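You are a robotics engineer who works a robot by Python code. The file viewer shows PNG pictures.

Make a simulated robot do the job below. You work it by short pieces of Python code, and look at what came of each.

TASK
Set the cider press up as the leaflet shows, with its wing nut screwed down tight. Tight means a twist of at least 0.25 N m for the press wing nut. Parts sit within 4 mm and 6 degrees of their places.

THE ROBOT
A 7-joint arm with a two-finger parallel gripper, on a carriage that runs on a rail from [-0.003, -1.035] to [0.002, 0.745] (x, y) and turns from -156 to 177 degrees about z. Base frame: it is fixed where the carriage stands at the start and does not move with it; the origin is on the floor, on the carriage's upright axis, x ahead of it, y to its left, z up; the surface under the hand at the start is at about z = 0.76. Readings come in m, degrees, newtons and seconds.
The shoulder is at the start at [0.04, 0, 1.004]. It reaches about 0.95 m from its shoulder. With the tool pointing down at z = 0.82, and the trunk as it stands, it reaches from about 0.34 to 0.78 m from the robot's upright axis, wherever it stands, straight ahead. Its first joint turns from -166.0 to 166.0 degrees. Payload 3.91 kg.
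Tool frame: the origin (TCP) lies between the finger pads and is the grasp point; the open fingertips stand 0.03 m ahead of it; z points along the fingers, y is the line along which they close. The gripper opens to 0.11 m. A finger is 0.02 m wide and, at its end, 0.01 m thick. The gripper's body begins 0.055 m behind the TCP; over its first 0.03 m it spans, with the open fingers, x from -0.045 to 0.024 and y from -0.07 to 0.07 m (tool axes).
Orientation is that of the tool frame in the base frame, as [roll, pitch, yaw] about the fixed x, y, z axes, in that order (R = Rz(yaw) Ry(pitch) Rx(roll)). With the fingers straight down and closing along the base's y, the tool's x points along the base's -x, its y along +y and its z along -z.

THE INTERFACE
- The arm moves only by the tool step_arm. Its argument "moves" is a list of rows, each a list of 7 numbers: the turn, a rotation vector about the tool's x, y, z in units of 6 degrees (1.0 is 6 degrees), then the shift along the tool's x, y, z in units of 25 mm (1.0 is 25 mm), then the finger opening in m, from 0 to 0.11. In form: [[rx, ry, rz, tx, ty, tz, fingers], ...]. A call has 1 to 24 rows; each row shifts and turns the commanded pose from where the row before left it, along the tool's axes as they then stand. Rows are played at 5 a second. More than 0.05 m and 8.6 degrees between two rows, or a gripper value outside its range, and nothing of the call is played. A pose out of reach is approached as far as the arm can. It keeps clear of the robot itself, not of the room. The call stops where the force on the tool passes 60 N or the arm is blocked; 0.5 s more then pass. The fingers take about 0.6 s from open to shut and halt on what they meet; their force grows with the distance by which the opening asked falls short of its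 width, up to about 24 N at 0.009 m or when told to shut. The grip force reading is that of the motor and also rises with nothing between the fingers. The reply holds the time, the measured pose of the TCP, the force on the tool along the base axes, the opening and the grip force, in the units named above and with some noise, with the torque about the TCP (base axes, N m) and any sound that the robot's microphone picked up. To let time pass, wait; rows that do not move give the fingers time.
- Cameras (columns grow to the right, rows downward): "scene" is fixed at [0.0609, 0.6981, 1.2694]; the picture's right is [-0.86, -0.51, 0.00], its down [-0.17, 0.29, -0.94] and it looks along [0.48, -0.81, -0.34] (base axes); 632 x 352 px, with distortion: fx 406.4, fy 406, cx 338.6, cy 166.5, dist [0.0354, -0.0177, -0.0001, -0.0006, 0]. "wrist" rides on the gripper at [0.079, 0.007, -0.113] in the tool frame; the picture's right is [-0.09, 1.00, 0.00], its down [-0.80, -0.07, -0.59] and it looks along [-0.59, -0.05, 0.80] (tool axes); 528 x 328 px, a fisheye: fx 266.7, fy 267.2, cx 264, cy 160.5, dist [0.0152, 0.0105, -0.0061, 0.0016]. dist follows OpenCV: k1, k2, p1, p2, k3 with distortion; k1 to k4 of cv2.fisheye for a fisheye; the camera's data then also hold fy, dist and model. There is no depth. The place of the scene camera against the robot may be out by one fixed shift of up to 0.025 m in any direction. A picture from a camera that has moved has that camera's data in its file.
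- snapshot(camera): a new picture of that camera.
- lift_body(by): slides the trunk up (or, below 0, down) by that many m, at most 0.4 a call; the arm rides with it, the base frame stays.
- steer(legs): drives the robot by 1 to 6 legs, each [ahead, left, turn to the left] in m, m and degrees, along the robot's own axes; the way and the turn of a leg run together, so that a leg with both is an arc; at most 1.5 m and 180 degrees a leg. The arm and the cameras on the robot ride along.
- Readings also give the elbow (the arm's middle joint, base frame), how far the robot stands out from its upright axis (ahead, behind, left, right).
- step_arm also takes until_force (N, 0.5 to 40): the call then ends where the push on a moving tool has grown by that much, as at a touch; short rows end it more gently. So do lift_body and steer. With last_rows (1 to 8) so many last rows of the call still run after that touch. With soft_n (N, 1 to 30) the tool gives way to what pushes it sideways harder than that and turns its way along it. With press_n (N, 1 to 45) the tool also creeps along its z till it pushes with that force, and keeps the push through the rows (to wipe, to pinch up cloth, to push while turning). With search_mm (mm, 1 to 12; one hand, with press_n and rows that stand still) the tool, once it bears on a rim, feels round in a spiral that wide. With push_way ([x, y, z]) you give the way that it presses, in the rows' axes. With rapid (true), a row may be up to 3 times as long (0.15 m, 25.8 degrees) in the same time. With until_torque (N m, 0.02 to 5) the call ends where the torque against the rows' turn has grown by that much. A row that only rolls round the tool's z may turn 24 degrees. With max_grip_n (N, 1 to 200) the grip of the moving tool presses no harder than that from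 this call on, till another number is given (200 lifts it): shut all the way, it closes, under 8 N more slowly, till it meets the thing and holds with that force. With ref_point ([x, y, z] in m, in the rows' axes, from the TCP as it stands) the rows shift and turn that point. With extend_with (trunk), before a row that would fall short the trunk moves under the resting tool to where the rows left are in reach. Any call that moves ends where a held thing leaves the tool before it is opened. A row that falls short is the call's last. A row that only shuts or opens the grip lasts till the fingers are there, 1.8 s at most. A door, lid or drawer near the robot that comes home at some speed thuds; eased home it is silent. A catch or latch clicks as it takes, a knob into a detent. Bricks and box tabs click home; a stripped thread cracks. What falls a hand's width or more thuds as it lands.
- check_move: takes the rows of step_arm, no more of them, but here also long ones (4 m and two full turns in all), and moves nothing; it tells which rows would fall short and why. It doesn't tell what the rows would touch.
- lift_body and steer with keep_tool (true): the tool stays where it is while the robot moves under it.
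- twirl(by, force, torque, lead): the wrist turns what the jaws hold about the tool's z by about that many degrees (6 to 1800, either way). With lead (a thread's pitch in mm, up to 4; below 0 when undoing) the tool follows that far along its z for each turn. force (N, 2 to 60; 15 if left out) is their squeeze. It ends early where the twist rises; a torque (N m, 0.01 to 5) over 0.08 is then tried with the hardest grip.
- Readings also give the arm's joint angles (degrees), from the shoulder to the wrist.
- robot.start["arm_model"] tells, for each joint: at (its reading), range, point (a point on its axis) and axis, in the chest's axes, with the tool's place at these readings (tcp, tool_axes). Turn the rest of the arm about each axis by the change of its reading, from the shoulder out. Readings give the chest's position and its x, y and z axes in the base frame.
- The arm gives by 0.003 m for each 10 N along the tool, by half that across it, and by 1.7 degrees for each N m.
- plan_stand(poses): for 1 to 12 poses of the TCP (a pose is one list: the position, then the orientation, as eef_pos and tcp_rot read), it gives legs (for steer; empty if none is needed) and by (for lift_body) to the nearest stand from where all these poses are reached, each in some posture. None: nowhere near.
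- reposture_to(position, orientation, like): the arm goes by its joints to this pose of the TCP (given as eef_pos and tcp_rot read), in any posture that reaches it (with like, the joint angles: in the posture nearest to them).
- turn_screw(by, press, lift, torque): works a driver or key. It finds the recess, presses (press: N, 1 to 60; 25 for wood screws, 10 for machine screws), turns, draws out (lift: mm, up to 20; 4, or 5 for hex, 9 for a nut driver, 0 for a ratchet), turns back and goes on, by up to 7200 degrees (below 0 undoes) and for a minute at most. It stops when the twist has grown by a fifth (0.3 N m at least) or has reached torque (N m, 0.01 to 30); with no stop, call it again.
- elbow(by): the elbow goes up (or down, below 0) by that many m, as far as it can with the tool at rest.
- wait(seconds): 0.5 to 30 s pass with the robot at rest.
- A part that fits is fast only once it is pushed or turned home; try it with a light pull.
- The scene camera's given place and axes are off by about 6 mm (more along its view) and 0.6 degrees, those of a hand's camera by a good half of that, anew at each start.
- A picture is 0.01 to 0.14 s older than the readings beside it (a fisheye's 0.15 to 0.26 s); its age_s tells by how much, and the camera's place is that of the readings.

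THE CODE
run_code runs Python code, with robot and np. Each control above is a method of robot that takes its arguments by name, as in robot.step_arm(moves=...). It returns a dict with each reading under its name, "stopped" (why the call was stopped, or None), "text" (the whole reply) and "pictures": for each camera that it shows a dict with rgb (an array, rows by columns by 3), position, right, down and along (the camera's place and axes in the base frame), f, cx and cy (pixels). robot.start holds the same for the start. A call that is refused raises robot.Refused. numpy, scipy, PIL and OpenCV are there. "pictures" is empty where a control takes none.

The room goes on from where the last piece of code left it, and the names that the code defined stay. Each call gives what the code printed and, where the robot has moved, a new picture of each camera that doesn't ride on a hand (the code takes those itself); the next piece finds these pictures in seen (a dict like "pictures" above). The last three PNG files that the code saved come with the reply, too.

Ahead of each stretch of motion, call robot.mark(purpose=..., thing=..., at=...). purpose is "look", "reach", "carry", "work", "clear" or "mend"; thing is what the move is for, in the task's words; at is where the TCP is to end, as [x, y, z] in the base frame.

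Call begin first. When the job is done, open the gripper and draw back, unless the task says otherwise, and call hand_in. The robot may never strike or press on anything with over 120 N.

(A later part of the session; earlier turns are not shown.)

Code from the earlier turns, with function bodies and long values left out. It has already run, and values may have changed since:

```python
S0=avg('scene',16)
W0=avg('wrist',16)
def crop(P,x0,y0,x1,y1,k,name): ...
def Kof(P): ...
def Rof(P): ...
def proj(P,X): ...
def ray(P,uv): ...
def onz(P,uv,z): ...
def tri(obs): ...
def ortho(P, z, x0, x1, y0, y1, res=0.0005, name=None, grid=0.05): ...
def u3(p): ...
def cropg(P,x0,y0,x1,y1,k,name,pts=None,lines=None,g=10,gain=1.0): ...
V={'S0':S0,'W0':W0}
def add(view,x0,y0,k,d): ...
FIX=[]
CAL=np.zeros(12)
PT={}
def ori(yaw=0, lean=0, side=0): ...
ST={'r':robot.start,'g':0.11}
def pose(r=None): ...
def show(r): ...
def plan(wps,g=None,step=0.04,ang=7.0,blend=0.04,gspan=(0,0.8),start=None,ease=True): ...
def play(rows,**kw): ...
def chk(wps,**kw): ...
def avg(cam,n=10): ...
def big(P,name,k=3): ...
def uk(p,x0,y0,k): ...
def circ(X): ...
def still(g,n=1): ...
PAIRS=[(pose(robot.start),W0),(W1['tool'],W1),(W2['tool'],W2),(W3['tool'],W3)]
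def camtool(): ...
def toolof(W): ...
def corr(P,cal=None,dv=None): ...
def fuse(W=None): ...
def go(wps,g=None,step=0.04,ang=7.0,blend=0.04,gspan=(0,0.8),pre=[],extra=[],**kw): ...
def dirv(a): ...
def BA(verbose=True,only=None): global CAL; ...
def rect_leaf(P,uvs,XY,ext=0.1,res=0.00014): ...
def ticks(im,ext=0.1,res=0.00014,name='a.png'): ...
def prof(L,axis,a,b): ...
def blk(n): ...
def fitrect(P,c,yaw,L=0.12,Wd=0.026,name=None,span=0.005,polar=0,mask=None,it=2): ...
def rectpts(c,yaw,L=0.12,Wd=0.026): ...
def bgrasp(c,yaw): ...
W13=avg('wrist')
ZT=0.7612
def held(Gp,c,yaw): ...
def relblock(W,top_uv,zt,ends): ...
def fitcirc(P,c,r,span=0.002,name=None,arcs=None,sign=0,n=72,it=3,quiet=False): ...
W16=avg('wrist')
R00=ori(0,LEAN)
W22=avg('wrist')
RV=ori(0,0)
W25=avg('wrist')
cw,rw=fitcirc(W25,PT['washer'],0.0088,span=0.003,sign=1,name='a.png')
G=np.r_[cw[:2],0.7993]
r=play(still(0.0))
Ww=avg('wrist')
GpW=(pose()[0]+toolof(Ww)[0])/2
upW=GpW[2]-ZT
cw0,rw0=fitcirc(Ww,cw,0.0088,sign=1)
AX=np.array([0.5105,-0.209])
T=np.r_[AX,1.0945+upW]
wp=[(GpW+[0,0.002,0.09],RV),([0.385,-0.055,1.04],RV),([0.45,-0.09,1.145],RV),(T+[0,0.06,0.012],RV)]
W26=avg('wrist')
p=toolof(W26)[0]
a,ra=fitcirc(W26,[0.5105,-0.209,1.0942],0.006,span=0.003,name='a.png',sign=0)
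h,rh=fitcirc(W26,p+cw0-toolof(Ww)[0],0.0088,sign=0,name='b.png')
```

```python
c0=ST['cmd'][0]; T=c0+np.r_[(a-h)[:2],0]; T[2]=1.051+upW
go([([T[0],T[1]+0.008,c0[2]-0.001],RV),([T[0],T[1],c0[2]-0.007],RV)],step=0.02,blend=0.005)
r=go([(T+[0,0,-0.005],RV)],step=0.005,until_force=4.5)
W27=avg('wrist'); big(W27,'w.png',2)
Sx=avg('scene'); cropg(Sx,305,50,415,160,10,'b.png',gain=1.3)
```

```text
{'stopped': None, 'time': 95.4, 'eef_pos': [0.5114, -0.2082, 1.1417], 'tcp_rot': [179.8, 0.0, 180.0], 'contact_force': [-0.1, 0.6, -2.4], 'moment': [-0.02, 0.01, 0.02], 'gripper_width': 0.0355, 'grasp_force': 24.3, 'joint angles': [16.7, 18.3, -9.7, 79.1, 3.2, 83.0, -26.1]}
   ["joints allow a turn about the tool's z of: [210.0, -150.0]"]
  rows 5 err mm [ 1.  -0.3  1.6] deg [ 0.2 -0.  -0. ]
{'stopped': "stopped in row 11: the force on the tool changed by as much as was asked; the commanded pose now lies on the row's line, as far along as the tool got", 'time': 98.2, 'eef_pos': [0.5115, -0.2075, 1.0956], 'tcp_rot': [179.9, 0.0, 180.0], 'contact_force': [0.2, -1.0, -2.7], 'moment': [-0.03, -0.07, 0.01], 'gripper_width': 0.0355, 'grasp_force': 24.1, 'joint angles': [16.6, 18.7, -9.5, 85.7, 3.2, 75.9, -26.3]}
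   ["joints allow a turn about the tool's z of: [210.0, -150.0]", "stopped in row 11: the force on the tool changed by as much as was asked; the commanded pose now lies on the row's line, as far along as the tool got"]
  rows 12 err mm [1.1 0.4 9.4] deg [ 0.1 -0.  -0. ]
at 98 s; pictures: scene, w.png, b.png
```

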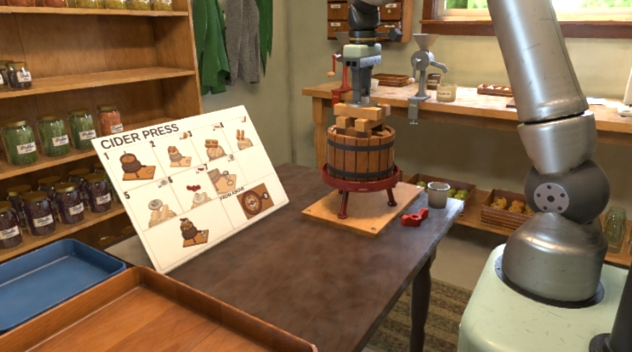

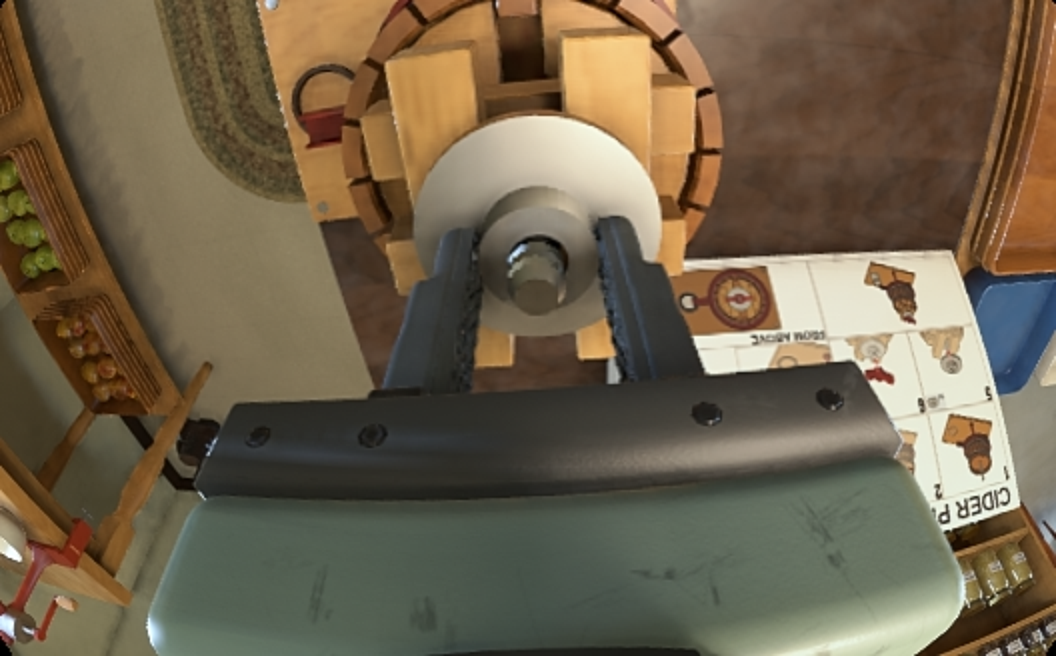

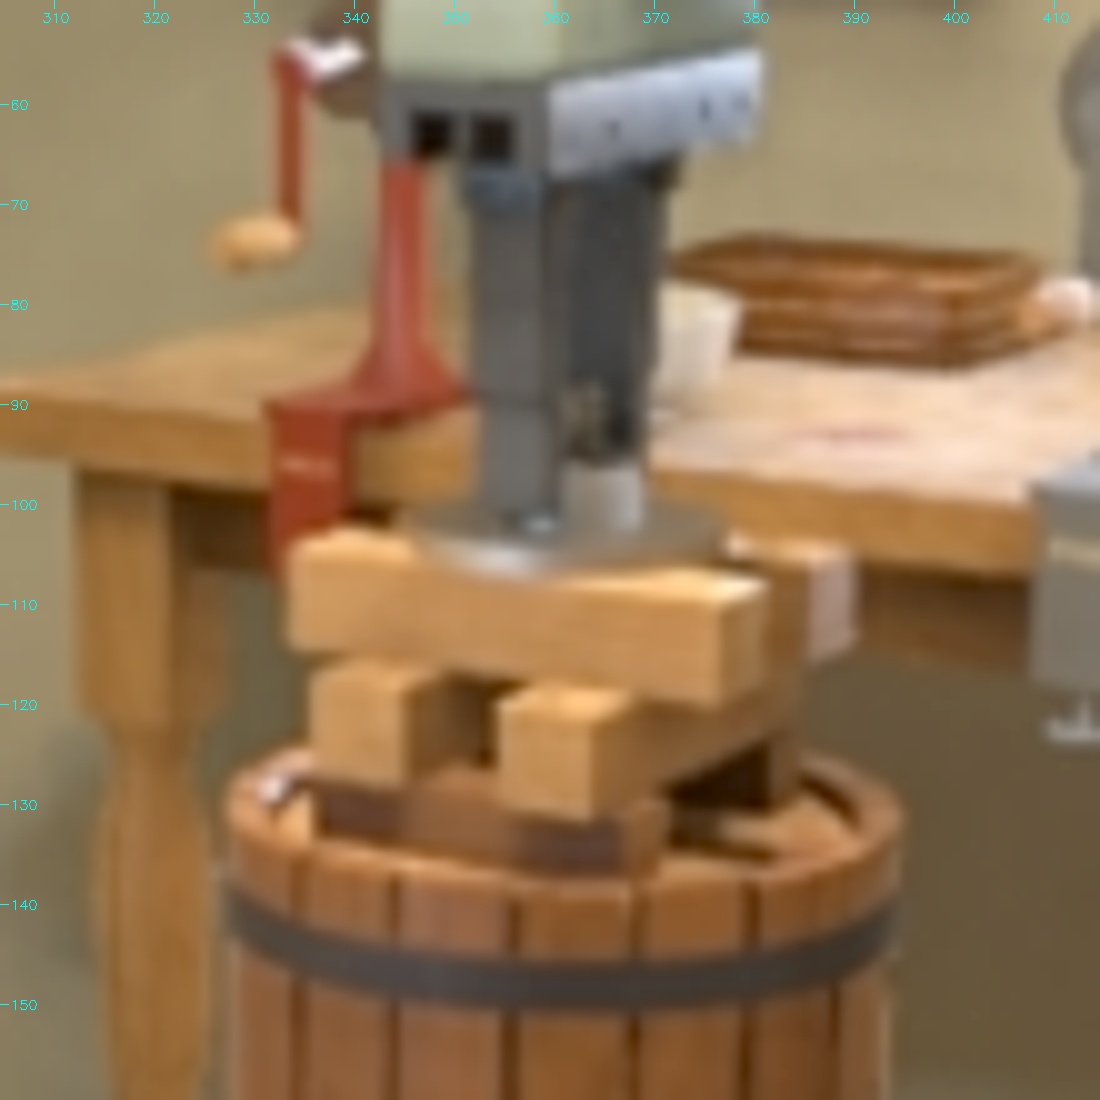

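```python
TN=np.array([0.079,0.007,-0.113])
def toolof(W):
    _,Rc,_=camtool(); R=Rof(W)@Rc.T; return W['position']-R@TN,R
FIX[:]=[f for f in FIX if f[0]=='S0']
pw,Rw=toolof(W26)
FIX.append(('W26',pw+Rw@[0.0015,0,0.0192],proj(corr(W26),h),np.array([0.6,30])))
add('W25',0,0,3,{'washer':(815,340.5),'nut':(265,381),'screw1':(699,534),'screw2':(15,570)})
add('W26',0,0,3,{'sp_top':(564.5,339.5),'screw2':(361,19),'screw4':(433,289),'leaf_bl':(1338,343)})
BA(only=('sp','nut','cup','wash'))
print('cam in tool',TN+camtool()[1]@CAL[6:9])
p13,R13=toolof(W13); C=corr(W13,None,0); o=R13.T@(C['position']-p13); rr=ray(C,[(316.7,107.3),(316.5,134),(217.5,115),(222.5,140)])@R13
print(o+rr*((0.03-o[2])/rr[:,2])[:,None])
AX=PT['sp_top'][:2].copy()
ring=lambda r,z,c=None:np.array([np.r_[AX if c is None else c,z]+r*dirv(t) for t in range(0,361,3)])
Ls=[ring(0.105,0.882),ring(0.105,0.858)]
cropg(S0,305,110,425,230,10,'a.png',lines=[proj(corr(S0),L) for L in Ls])
cropg(W0,40,60,170,190,9,'b.png',lines=[proj(corr(W0),L) for L in Ls])
cropg(W25,0,85,160,328,6,'c.png',lines=[proj(corr(W25),L) for L in Ls])
```

```text
W0 [0.2 0.5 0.5] [-0.01  0.04 -0.05]
W1 [-0.4 -0.3  1.5] [0.02 0.01 0.01]
W3 [ 0.1  0.6 -4.8] [ 0.02 -0.03 -0.04]
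W4 [0.6 0.4 2.5] [-0.03  0.11  0.06]
W5 [-0.5  0.4  0.4] [ 0.1  -0.11  0.06]
W6 [ 0.1  0.2 -0.2] [ 0.04 -0.12 -0.01]
W9 [ 0.7 -1.   5.7] [-0.02 -0.   -0.08]
W11 [-0.1  0.4  0.4] [-0.1  -0.04  0.11]
W12 [ 0.1 -0.4 -0.3] [0.03 0.06 0.06]
W8 [ 0.7 -0.4 -0.2] [-0.06  0.01 -0.01]
W13 [-0.   0.4  0.1] [-0.02  0.05  0.04]
W14 [ 0.3 -0.3 -0.7] [ 0.04  0.06 -0.07]
W16 [ 0.2 -0.6  0. ] [-0.03 -0.04 -0.1 ]
W17 [-0.5  0.2 -0.1] [-0.05  0.05 -0.  ]
W19 [-0.6 -0.3 -0.2] [ 0.08 -0.06  0.02]
W20 [-0.6 -0.1 -0.4] [-0.03  0.01 -0.04]
W22 [-1.  -0.8 -0.6] [ 0.12 -0.09 -0.03]
W25 [ 0.6 -0.   0.2] [-0.05  0.05  0.01]
W26 [ 0.2  0.4 -0.2] [-0.07  0.06  0.08]
scene [0.0171 0.0163 0.0053] [-0.2463  0.1179 -0.4942] wrist [-0.0028  0.0003 -0.0054] [-0.4064 -0.0477  0.2146] cost 174.47747126196424 763
sd [0.0016 0.0017 0.0014] [0.0003 0.0004 0.0007] [0.0664 0.0535 0.0696]
cup [ 0.3377 -0.3523  0.8209] sd [0.8 1.2 1.6] {'W0': 0.5, 'S0': 0.4, 'W5': 0.2}
nut [ 0.3512 -0.2142  0.7823] sd [0.5 0.6 1. ] {'W0': 0.2, 'S0': 0.5, 'W5': 0.5, 'W16': 0.2, 'W17': 0.2, 'W25': 0.2}
sp_top [ 0.5099 -0.2096  1.0946] sd [0.3 0.3 0.8] {'W5': 0.4, 'W0': 1.0, 'S0': 0.4, 'W6': 0.1, 'W8': 0.1, 'W11': 0.3, 'W12': 0.2, 'W14': 0.2, 'W17': 0.1, 'W20': 0.2, 'W26': 0.1}
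washer [ 0.3589 -0.0688  0.7824] sd [0.5 0.4 0.9] {'S0': 0.1, 'W0': 0.3, 'W13': 0.7, 'W16': 0.3, 'W22': 0.2, 'W17': 0.3, 'W25': 0.2}
cam in tool [ 0.0822  0.0045 -0.1175]
[[ 0.0096  0.0306  0.03  ]
 [-0.0098  0.0307  0.03  ]
 [ 0.0099 -0.031   0.03  ]
 [-0.0087 -0.0311  0.03  ]]
at 98 s; pictures: a.png, b.png, c.png
```

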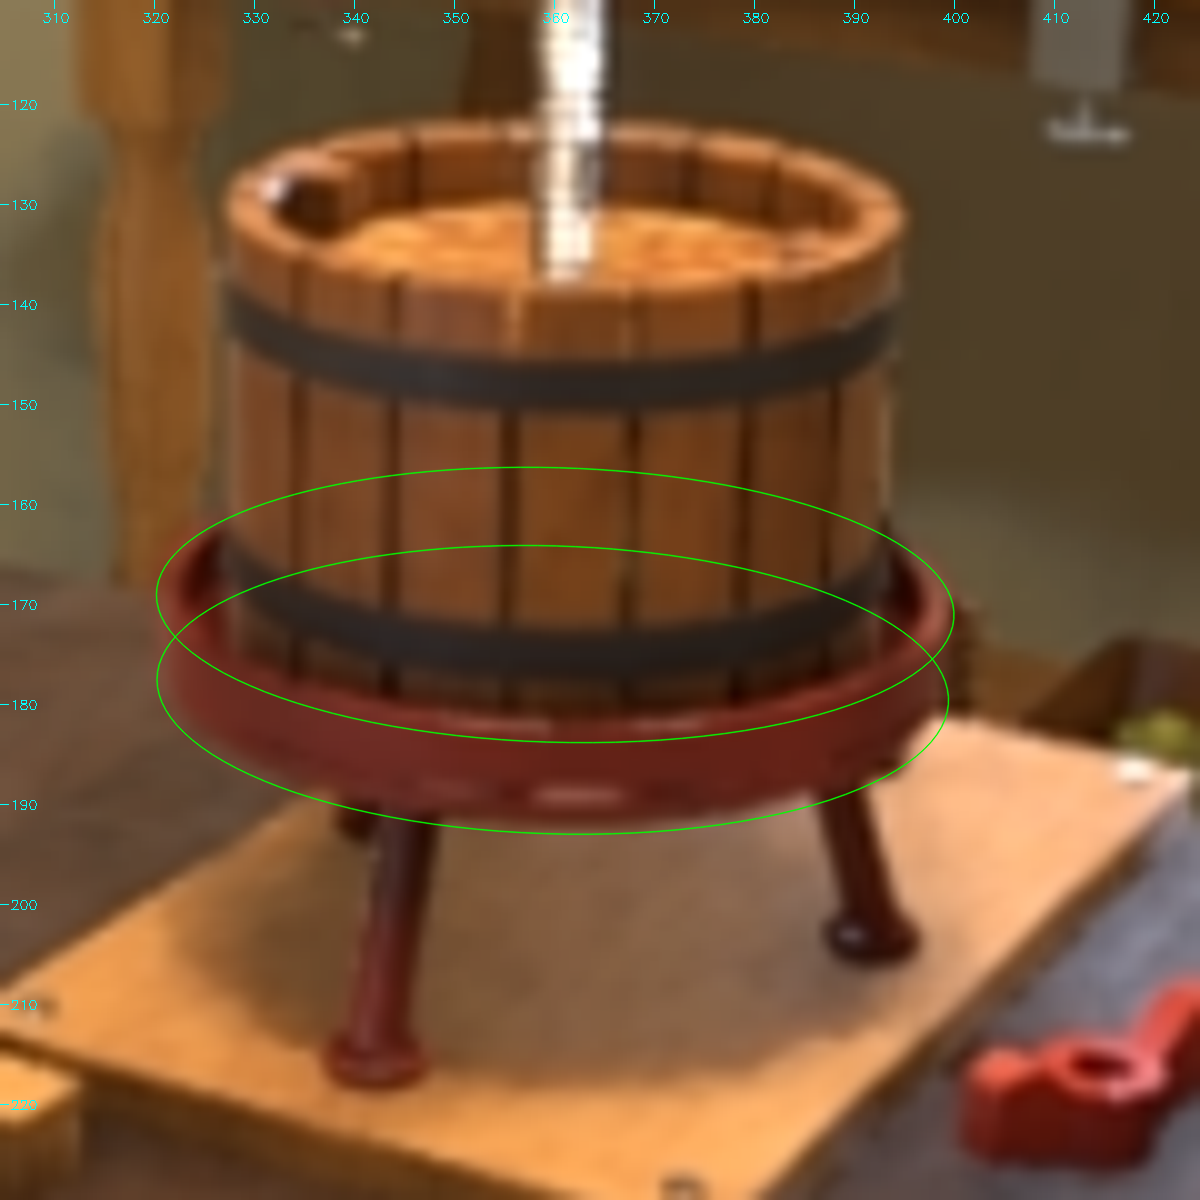

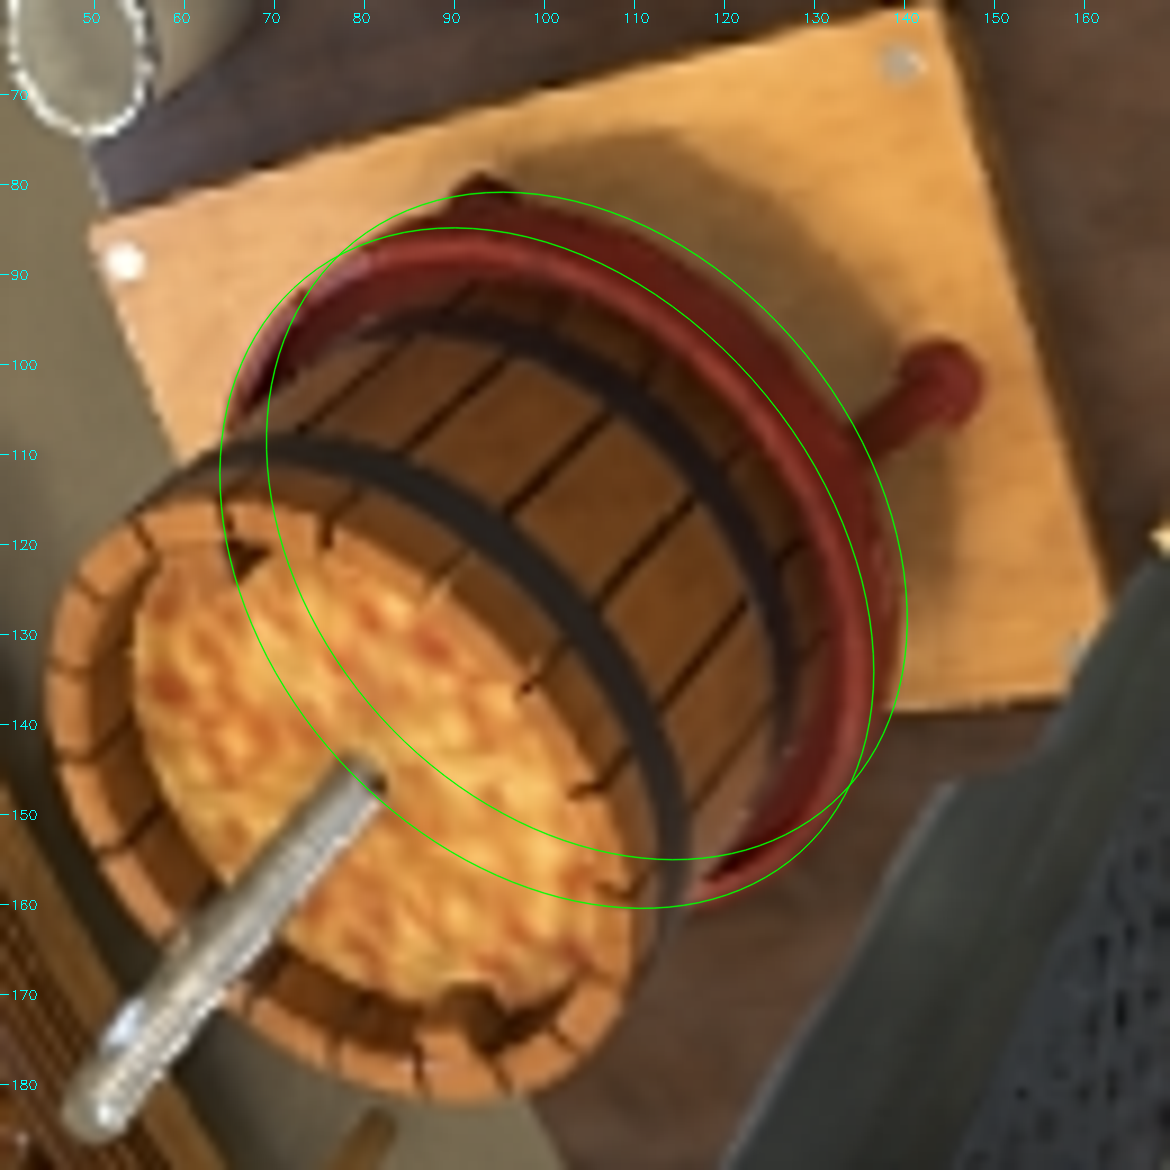

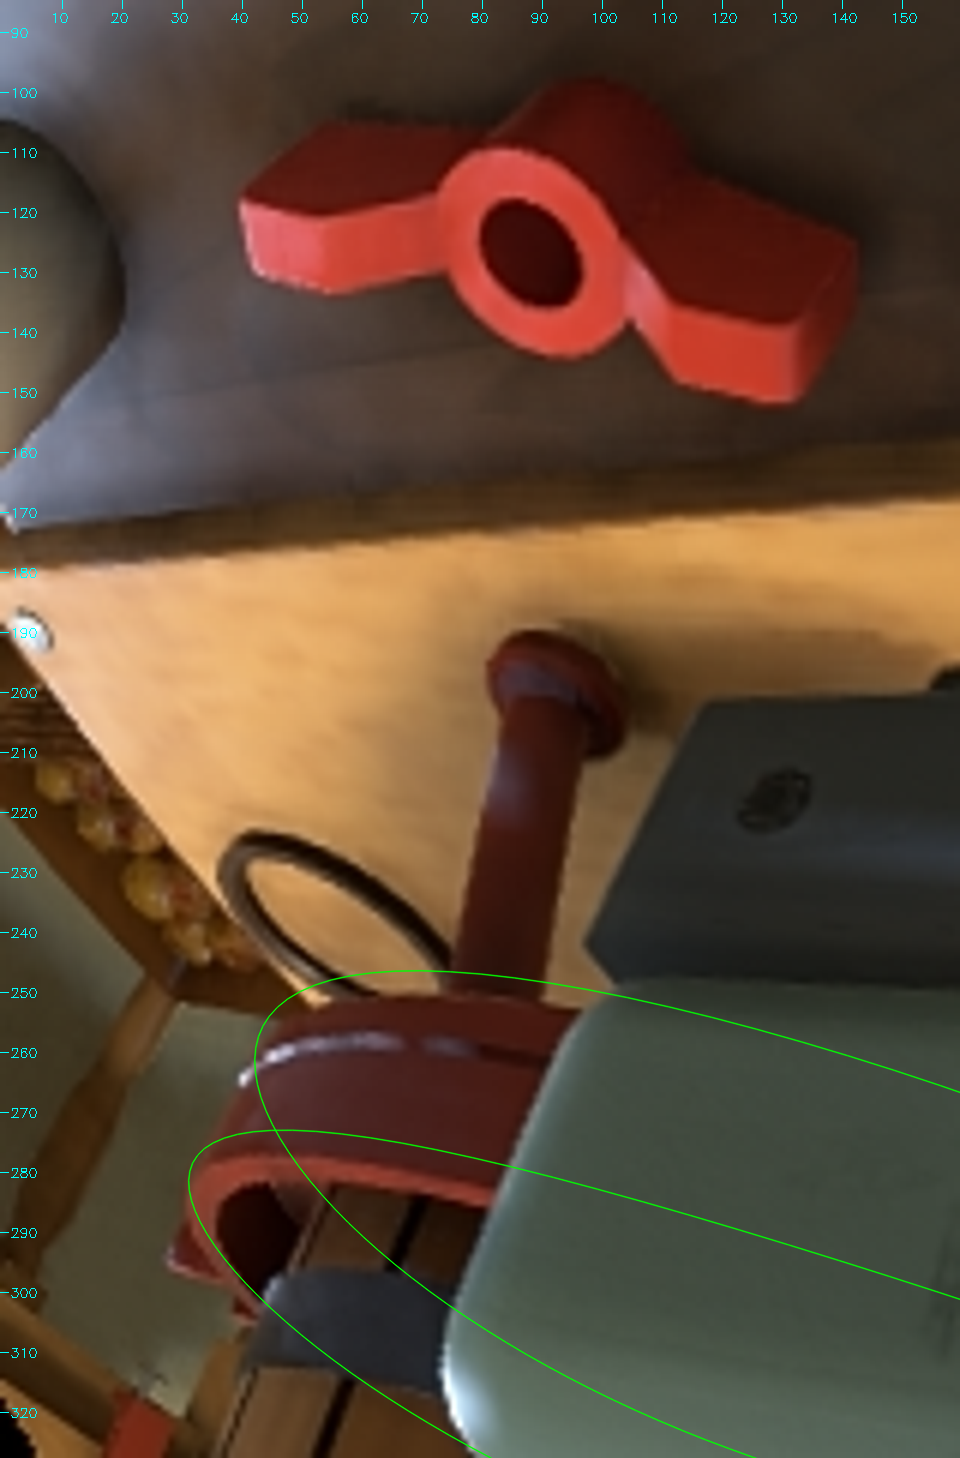

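```python
for z in (0.788,0.792,0.795,0.798):
    e=onz(corr(W25),uk([(240,200),(253,275),(795,324),(797,402)],0,85,6),z); d=e[2:].mean(0)-e[:2].mean(0)
    print(z,e.mean(0)-PT['nut'],np.linalg.norm(d),np.degrees(np.arctan2(d[1],d[0])),np.linalg.norm(e[2]-e[3]))
e=onz(corr(W25),uk([(795,324)],0,85,6),0.793)
for z in (0.762,0.766,0.77,0.774): print(z,onz(corr(W25),uk([(857,245)],0,85,6),z)-e)
yN=np.degrees(np.arctan2(d[1],d[0]))-90
RN=ori(yN,0); G=np.r_[PT['nut'][:2],0.804]
p=np.r_[AX,1.0955]+[0.0005,0.0005,0]
wp=[(p+[0,0,0.045],RV),([0.40,-0.21,1.135],ori(-6,0)),([0.335,-0.21,1.04],ori(-14,0)),(G+[-0.012,0.002,0.12],RN),(G+[-0.003,0,0.04],RN)]
chk(wp+[(G,RN)],start=(p,RV))
```

```text
0.788 [ 0.0026 -0.0037  0.0057] 0.09111384824553462 69.43192107172077 0.012281184016044153
0.792 [0.0006 0.0002 0.0097] 0.08877320751457567 69.43192107172077 0.011965690377196976
0.795 [-0.0009  0.0031  0.0127] 0.08701772696635639 69.43192107172074 0.011729070148061528
0.798 [-0.0024  0.006   0.0157] 0.08526224641813712 69.43192107172077 0.01149244991892615
0.762 [ 0.0062 -0.0064 -0.031 ]
0.766 [ 0.0042 -0.004  -0.027 ]
0.77 [ 0.0022 -0.0016 -0.023 ]
0.774 [ 0.0002  0.0008 -0.019 ]
14 every row is in reach
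at 98 s; pictures: scene
```

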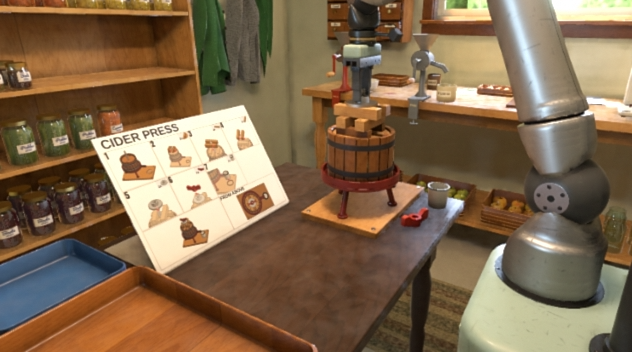

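```python
ST['cmd']=(p,RV); G=np.r_[PT['nut'][:2],0.801]
robot.mark(purpose='clear',thing='washer',at=list(p))
go([(p+[0,0,-0.0015],RV)],step=0.004,extra=still(0.05))
wp=[(p+[0,0,0.05],RV),([0.40,-0.21,1.14],ori(-6,0)),([0.335,-0.21,1.04],ori(-16,0)),(G+[-0.012,0.002,0.12],RN),(G+[-0.003,0,0.04],RN)]
robot.mark(purpose='reach',thing='wing nut',at=list(G))
go(wp,g=0.11,gspan=(0.1,0.6),blend=0.03,extra=still(0.11,3))
W28=avg('wrist'); V['W28']=W28; big(W28,'w.png'); PAIRS.append((W28['tool'],W28))
cn,rn=fitcirc(W28,PT['nut'],0.0088,span=0.003,sign=1,name='a.png'); print(toolof(W28)[0])
Sx=avg('scene'); cropg(Sx,350,100,470,240,9,'b.png',gain=1.3)
```

```text
{'stopped': None, 'time': 99.0, 'eef_pos': [0.5114, -0.2088, 1.0944], 'tcp_rot': [179.9, 0.0, 180.0], 'contact_force': [-0.2, 0.9, -0.2], 'moment': [-0.01, 0.0, -0.01], 'gripper_width': 0.0496, 'grasp_force': 0.0, 'joint angles': [16.6, 18.8, -9.5, 85.8, 3.2, 75.7, -26.3]}
   ["joints allow a turn about the tool's z of: [210.0, -150.0]"]
  rows 3 err mm [1.  0.3 0.4] deg [ 0.1 -0.  -0. ]
{'stopped': None, 'time': 102.5, 'eef_pos': [0.3495, -0.2129, 0.8401], 'tcp_rot': [-179.8, 0.0, 159.5], 'contact_force': [0.3, -0.2, 0.3], 'moment': [-0.01, -0.01, -0.01], 'gripper_width': 0.1078, 'grasp_force': 0.0, 'joint angles': [23.6, 21.8, -12.2, 130.6, 9.1, 28.3, -22.5]}
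   ['mean force: [0.1, -0.01, -0.05]', "joints allow a turn about the tool's z of: [250.0, -220.0]"]
  rows 17 err mm [ 1.3  1.3 -0.9] deg [-0.19  0.07  0.07]
circle [ 0.3505 -0.2143  0.7823] 0.0085 med 0.0001
[ 0.3508 -0.216   0.8382]
at 103 s; pictures: scene, w.png, a.png, b.png
```

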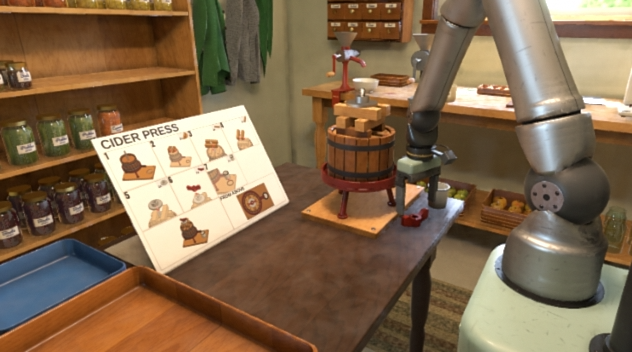

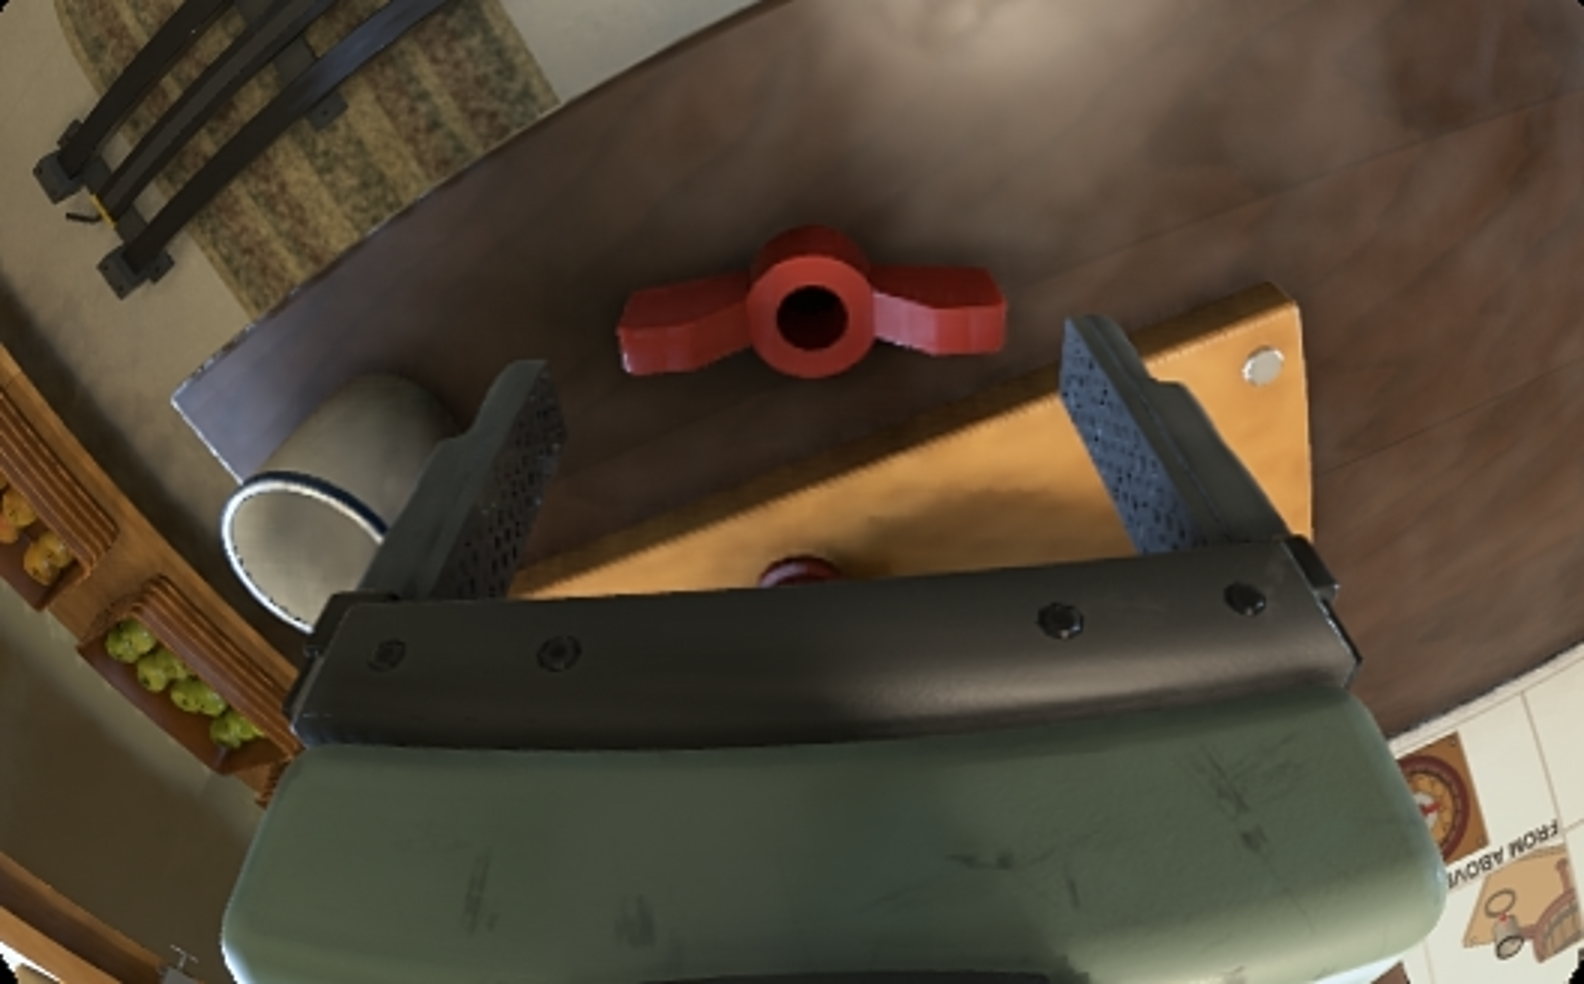

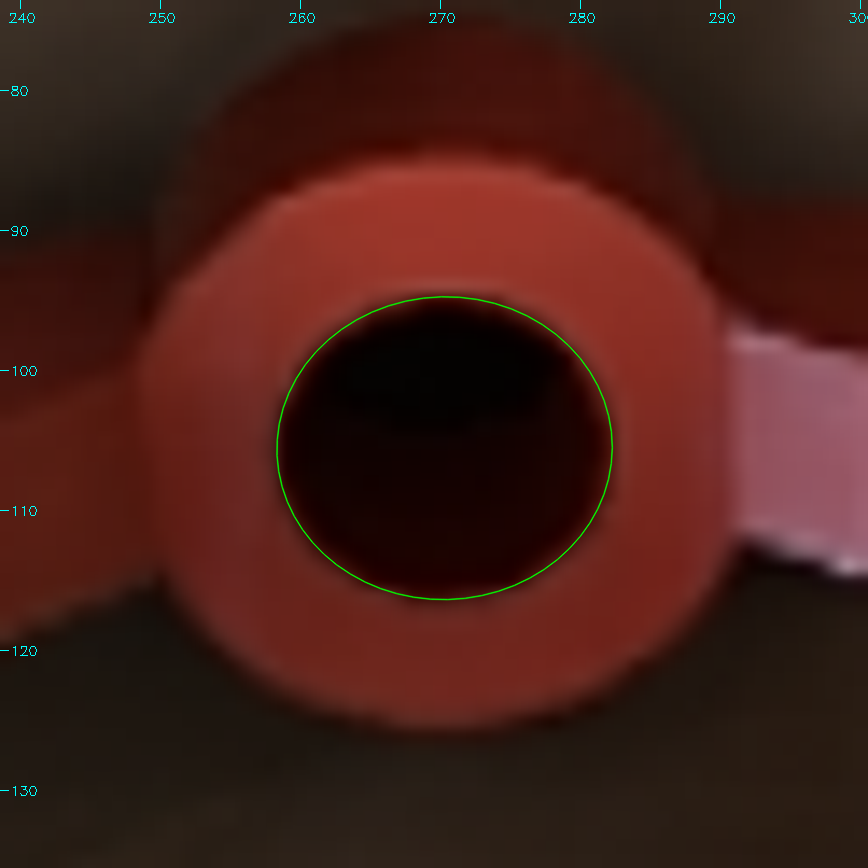

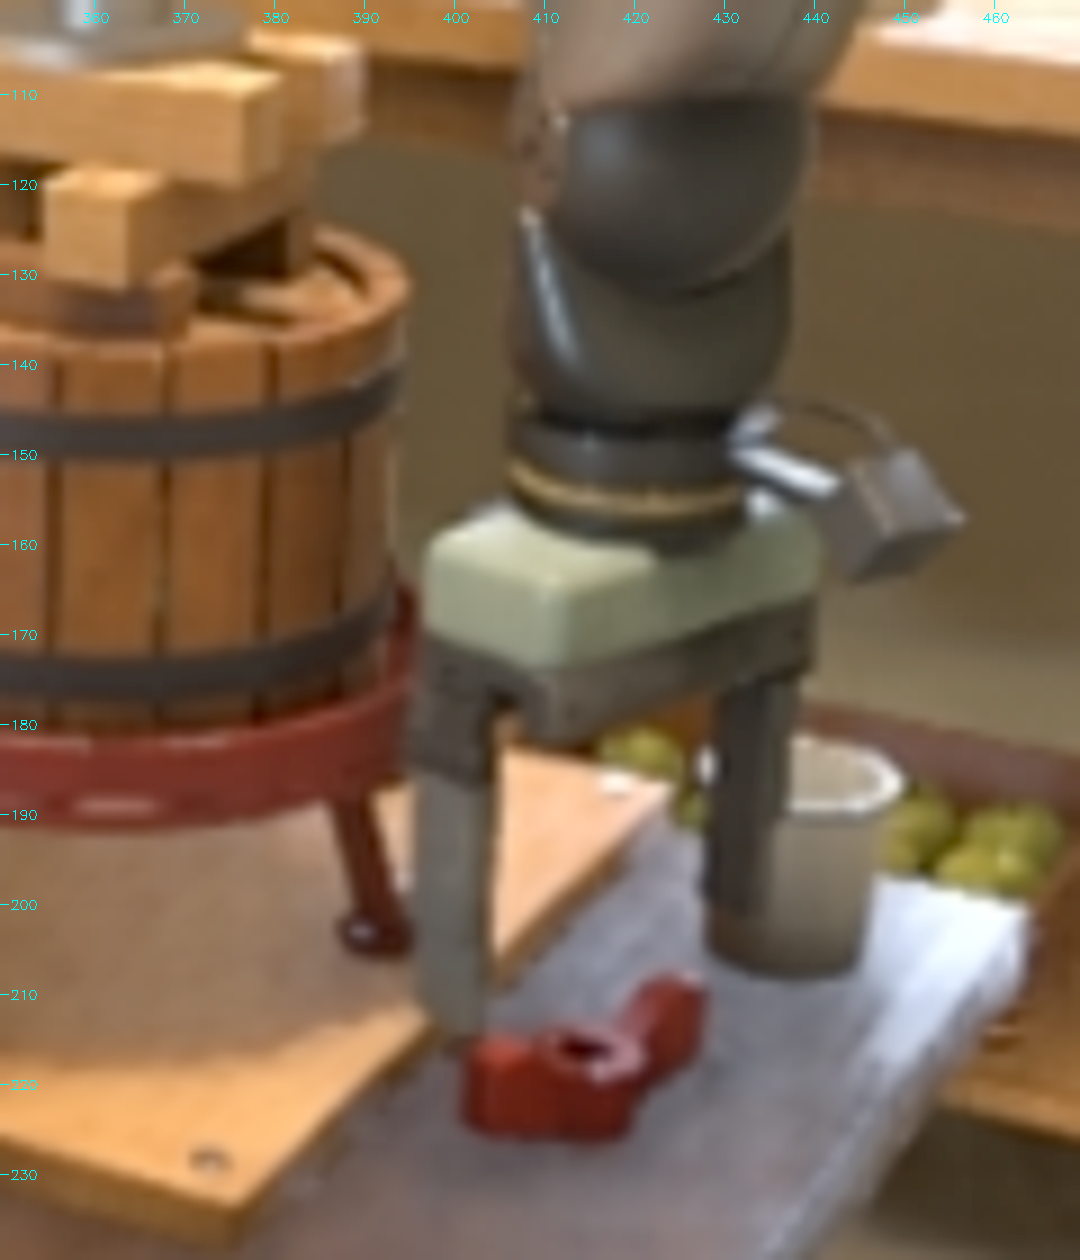

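```python
p,R=toolof(W28)
e=onz(corr(W28),[u3(q) for q in [(617,331),(625,375),(1007,306),(1005,351)]],0.792); d=e[2:].mean(0)-e[:2].mean(0); yw=np.degrees(np.arctan2(d[1],d[0]))-90
yt=np.degrees(np.arctan2(R[1,1],R[0,1]))-90; print(e.mean(0),np.linalg.norm(d),yw,yt)
fitcirc(W28,cn,0.0155,span=0.002)
c0=ST['cmd'][0]; G=c0+np.r_[(cn-p)[:2]+0.0004*dirv(yN)[:2],0.8005-0.8395]
r=go([(G,RN)],g=0.11,step=0.01,until_force=4,extra=still(0.11,2))
W29=avg('wrist'); V['W29']=W29; big(W29,'w.png'); PAIRS.append((W29['tool'],W29)); p,R=toolof(W29)
cn2,rn=fitcirc(W29,PT['nut'],0.0085,span=0.003,sign=1,name='a.png'); fitcirc(W29,cn2,0.0155,span=0.002); print(p,R.T@(cn2-p))
```

```text
[ 0.3511 -0.2145  0.792 ] 0.08944629481751233 -21.43335366826433 -20.49482896590588
circle [ 0.3506 -0.2143  0.7823] 0.016 med 0.00016
{'stopped': None, 'time': 104.7, 'eef_pos': [0.3491, -0.2112, 0.8023], 'tcp_rot': [-179.8, 0.0, 159.5], 'contact_force': [-0.2, 0.4, -0.3], 'moment': [-0.02, -0.04, 0.0], 'gripper_width': 0.1078, 'grasp_force': 0.0, 'joint angles': [25.5, 27.0, -9.9, 131.4, 11.4, 22.3, -24.3]}
   ['mean force: [0.12, -0.25, -0.2]', "joints allow a turn about the tool's z of: [250.0, -220.0]"]
  rows 7 err mm [0.3 1.  0.6] deg [-0.19  0.07  0.07]
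circle [ 0.3516 -0.2144  0.7823] 0.0086 med 9e-05
circle [ 0.3517 -0.2145  0.7823] 0.0162 med 0.00016
[ 0.3499 -0.2133  0.8027] [-0.002  -0.0004  0.0204]
at 105 s; pictures: scene, w.png, a.png
```

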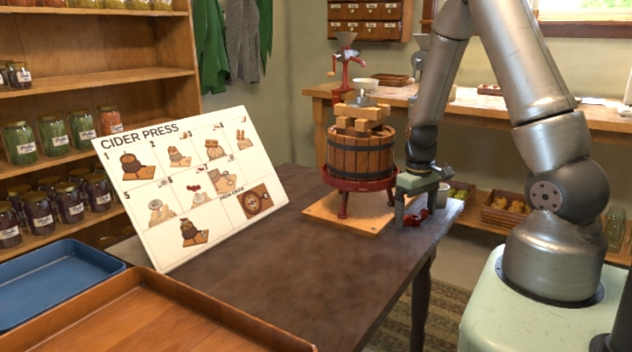

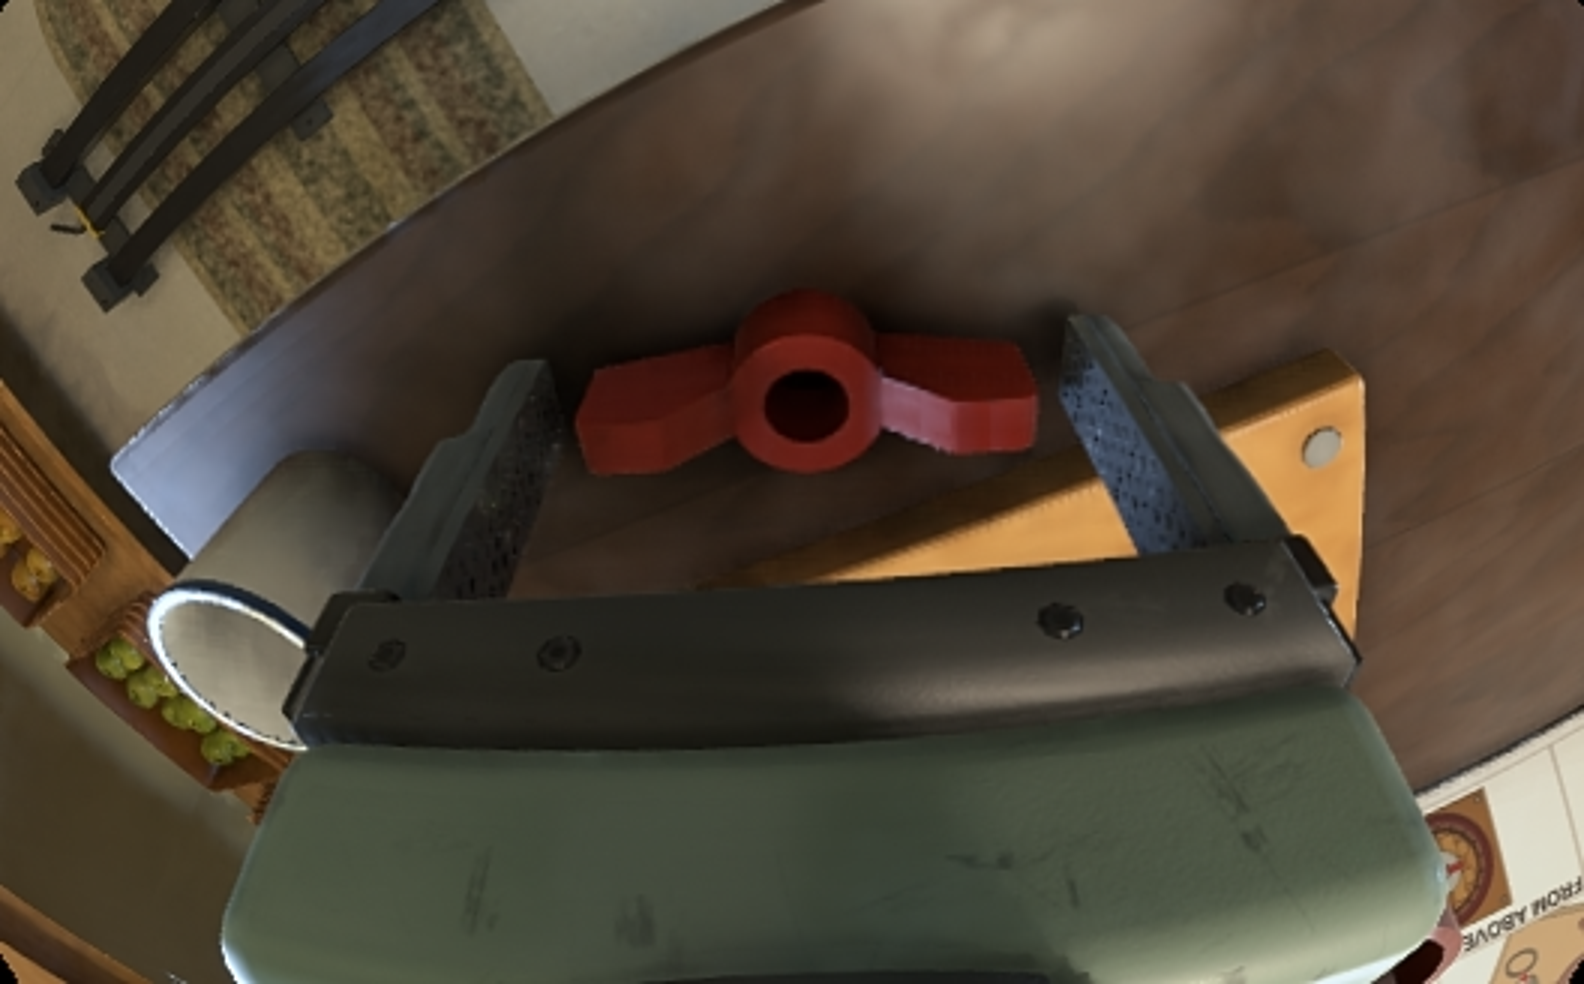

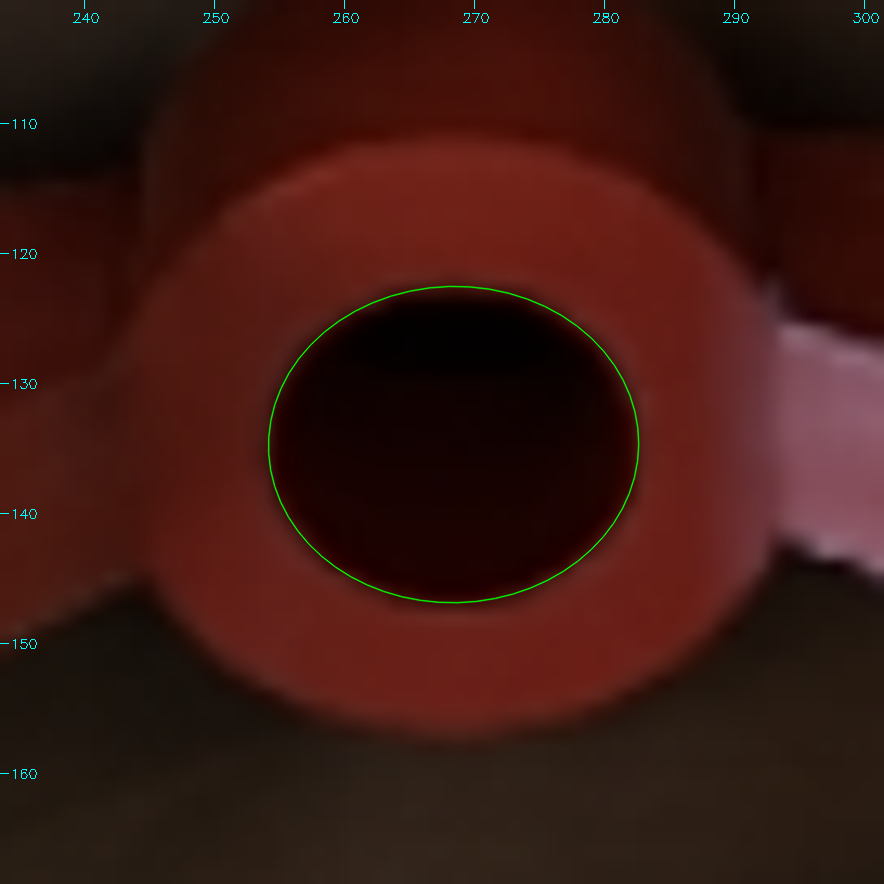

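```python
e=onz(corr(W29),[u3(q) for q in [(577,424),(588,475),(1038,395),(1035,448)]],0.792); d=e[2:].mean(0)-e[:2].mean(0); print(np.linalg.norm(d),R.T@(e.mean(0)-p))
RN=ori(yN-0.8,0)
go([(ST['cmd'][0]+R@[-0.0015,-0.0003,0.001],RN)],g=0.098,step=0.004)
r=play(still(0.0)); assert abs(r['gripper_width']-0.089)<0.004
GpN=ST['cmd'][0]; upN=pose()[0][2]-ZT; print(upN)
T=np.r_[AX+[0.0005,0.002],1.0946+upN]
wp=[(GpN+[-0.002,0,0.04],RN),(GpN+[-0.012,0.002,0.13],RN),([0.345,-0.21,1.05],ori(-14,0)),([0.40,-0.208,1.15],ori(-4,0)),(T+[-0.036,0,0.012],RV)]
chk(wp,start=ST['cmd'])
robot.mark(purpose='carry',thing='wing nut',at=list(T+[0,0,-0.006]))
go(wp,step=0.035,blend=0.04,extra=still(0.0,3))
W30=avg('wrist'); V['W30']=W30; big(W30,'w.png'); p,R=toolof(W30); print(p)
a,ra=fitcirc(W30,PT['sp_top'],0.006,span=0.002,name='a.png',sign=0)
h,rh=fitcirc(W30,p+[0,0,-0.019],0.0085,sign=0,name='b.png'); fitcirc(W30,h,0.016)
```

```text
0.08970717910203965 [-0.0026 -0.0003  0.0107]
{'stopped': None, 'time': 105.4, 'eef_pos': [0.3495, -0.2125, 0.8031], 'tcp_rot': [-179.8, 0.0, 159.0], 'contact_force': [0.4, 0.2, 0.0], 'moment': [-0.01, 0.01, -0.02], 'gripper_width': 0.0977, 'grasp_force': 0.2, 'joint angles': [25.3, 27.1, -10.0, 131.2, 11.6, 22.4, -23.9]}
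   ["joints allow a turn about the tool's z of: [250.0, -220.0]"]
  rows 2 err mm [-0.7  0.2  2.2] deg [-0.19  0.07  0.37]
{'stopped': None, 'time': 106.5, 'eef_pos': [0.3493, -0.2127, 0.8031], 'tcp_rot': [-180.0, 0.0, 158.6], 'contact_force': [-0.3, 0.3, 3.8], 'moment': [-0.09, 0.01, 0.01], 'gripper_width': 0.0895, 'grasp_force': 24.3, 'joint angles': [25.6, 27.2, -9.9, 131.1, 11.9, 22.5, -23.9]}
   ['mean force: [-0.14, -0.17, 1.27]', "joints allow a turn about the tool's z of: [250.0, -220.0]"]
0.04190000000000005
12 every row is in reach
{'stopped': None, 'time': 110.0, 'eef_pos': [0.473, -0.206, 1.1469], 'tcp_rot': [179.6, 0.3, 179.7], 'contact_force': [0.3, -0.1, -1.9], 'moment': [-0.01, 0.01, 0.01], 'gripper_width': 0.0895, 'grasp_force': 23.6, 'joint angles': [16.7, 12.6, -10.9, 86.1, 2.8, 81.6, -27.4]}
   ['mean force: [0.29, 0.0, -2.06]', "joints allow a turn about the tool's z of: [240.0, -150.0]"]
  rows 17 err mm [-1.4  1.6 -1.6] deg [ 0.4 -0.3 -0.3]
[ 0.4746 -0.2089  1.1463]
circle [ 0.5106 -0.2093  1.0946] 0.0065 med 0.00024
circle [ 0.4748 -0.2085  1.1273] 0.0086 med 0.00012
circle [ 0.4747 -0.2085  1.1273] 0.016 med 0.00011
at 110 s; pictures: scene, w.png, a.png, b.png
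```

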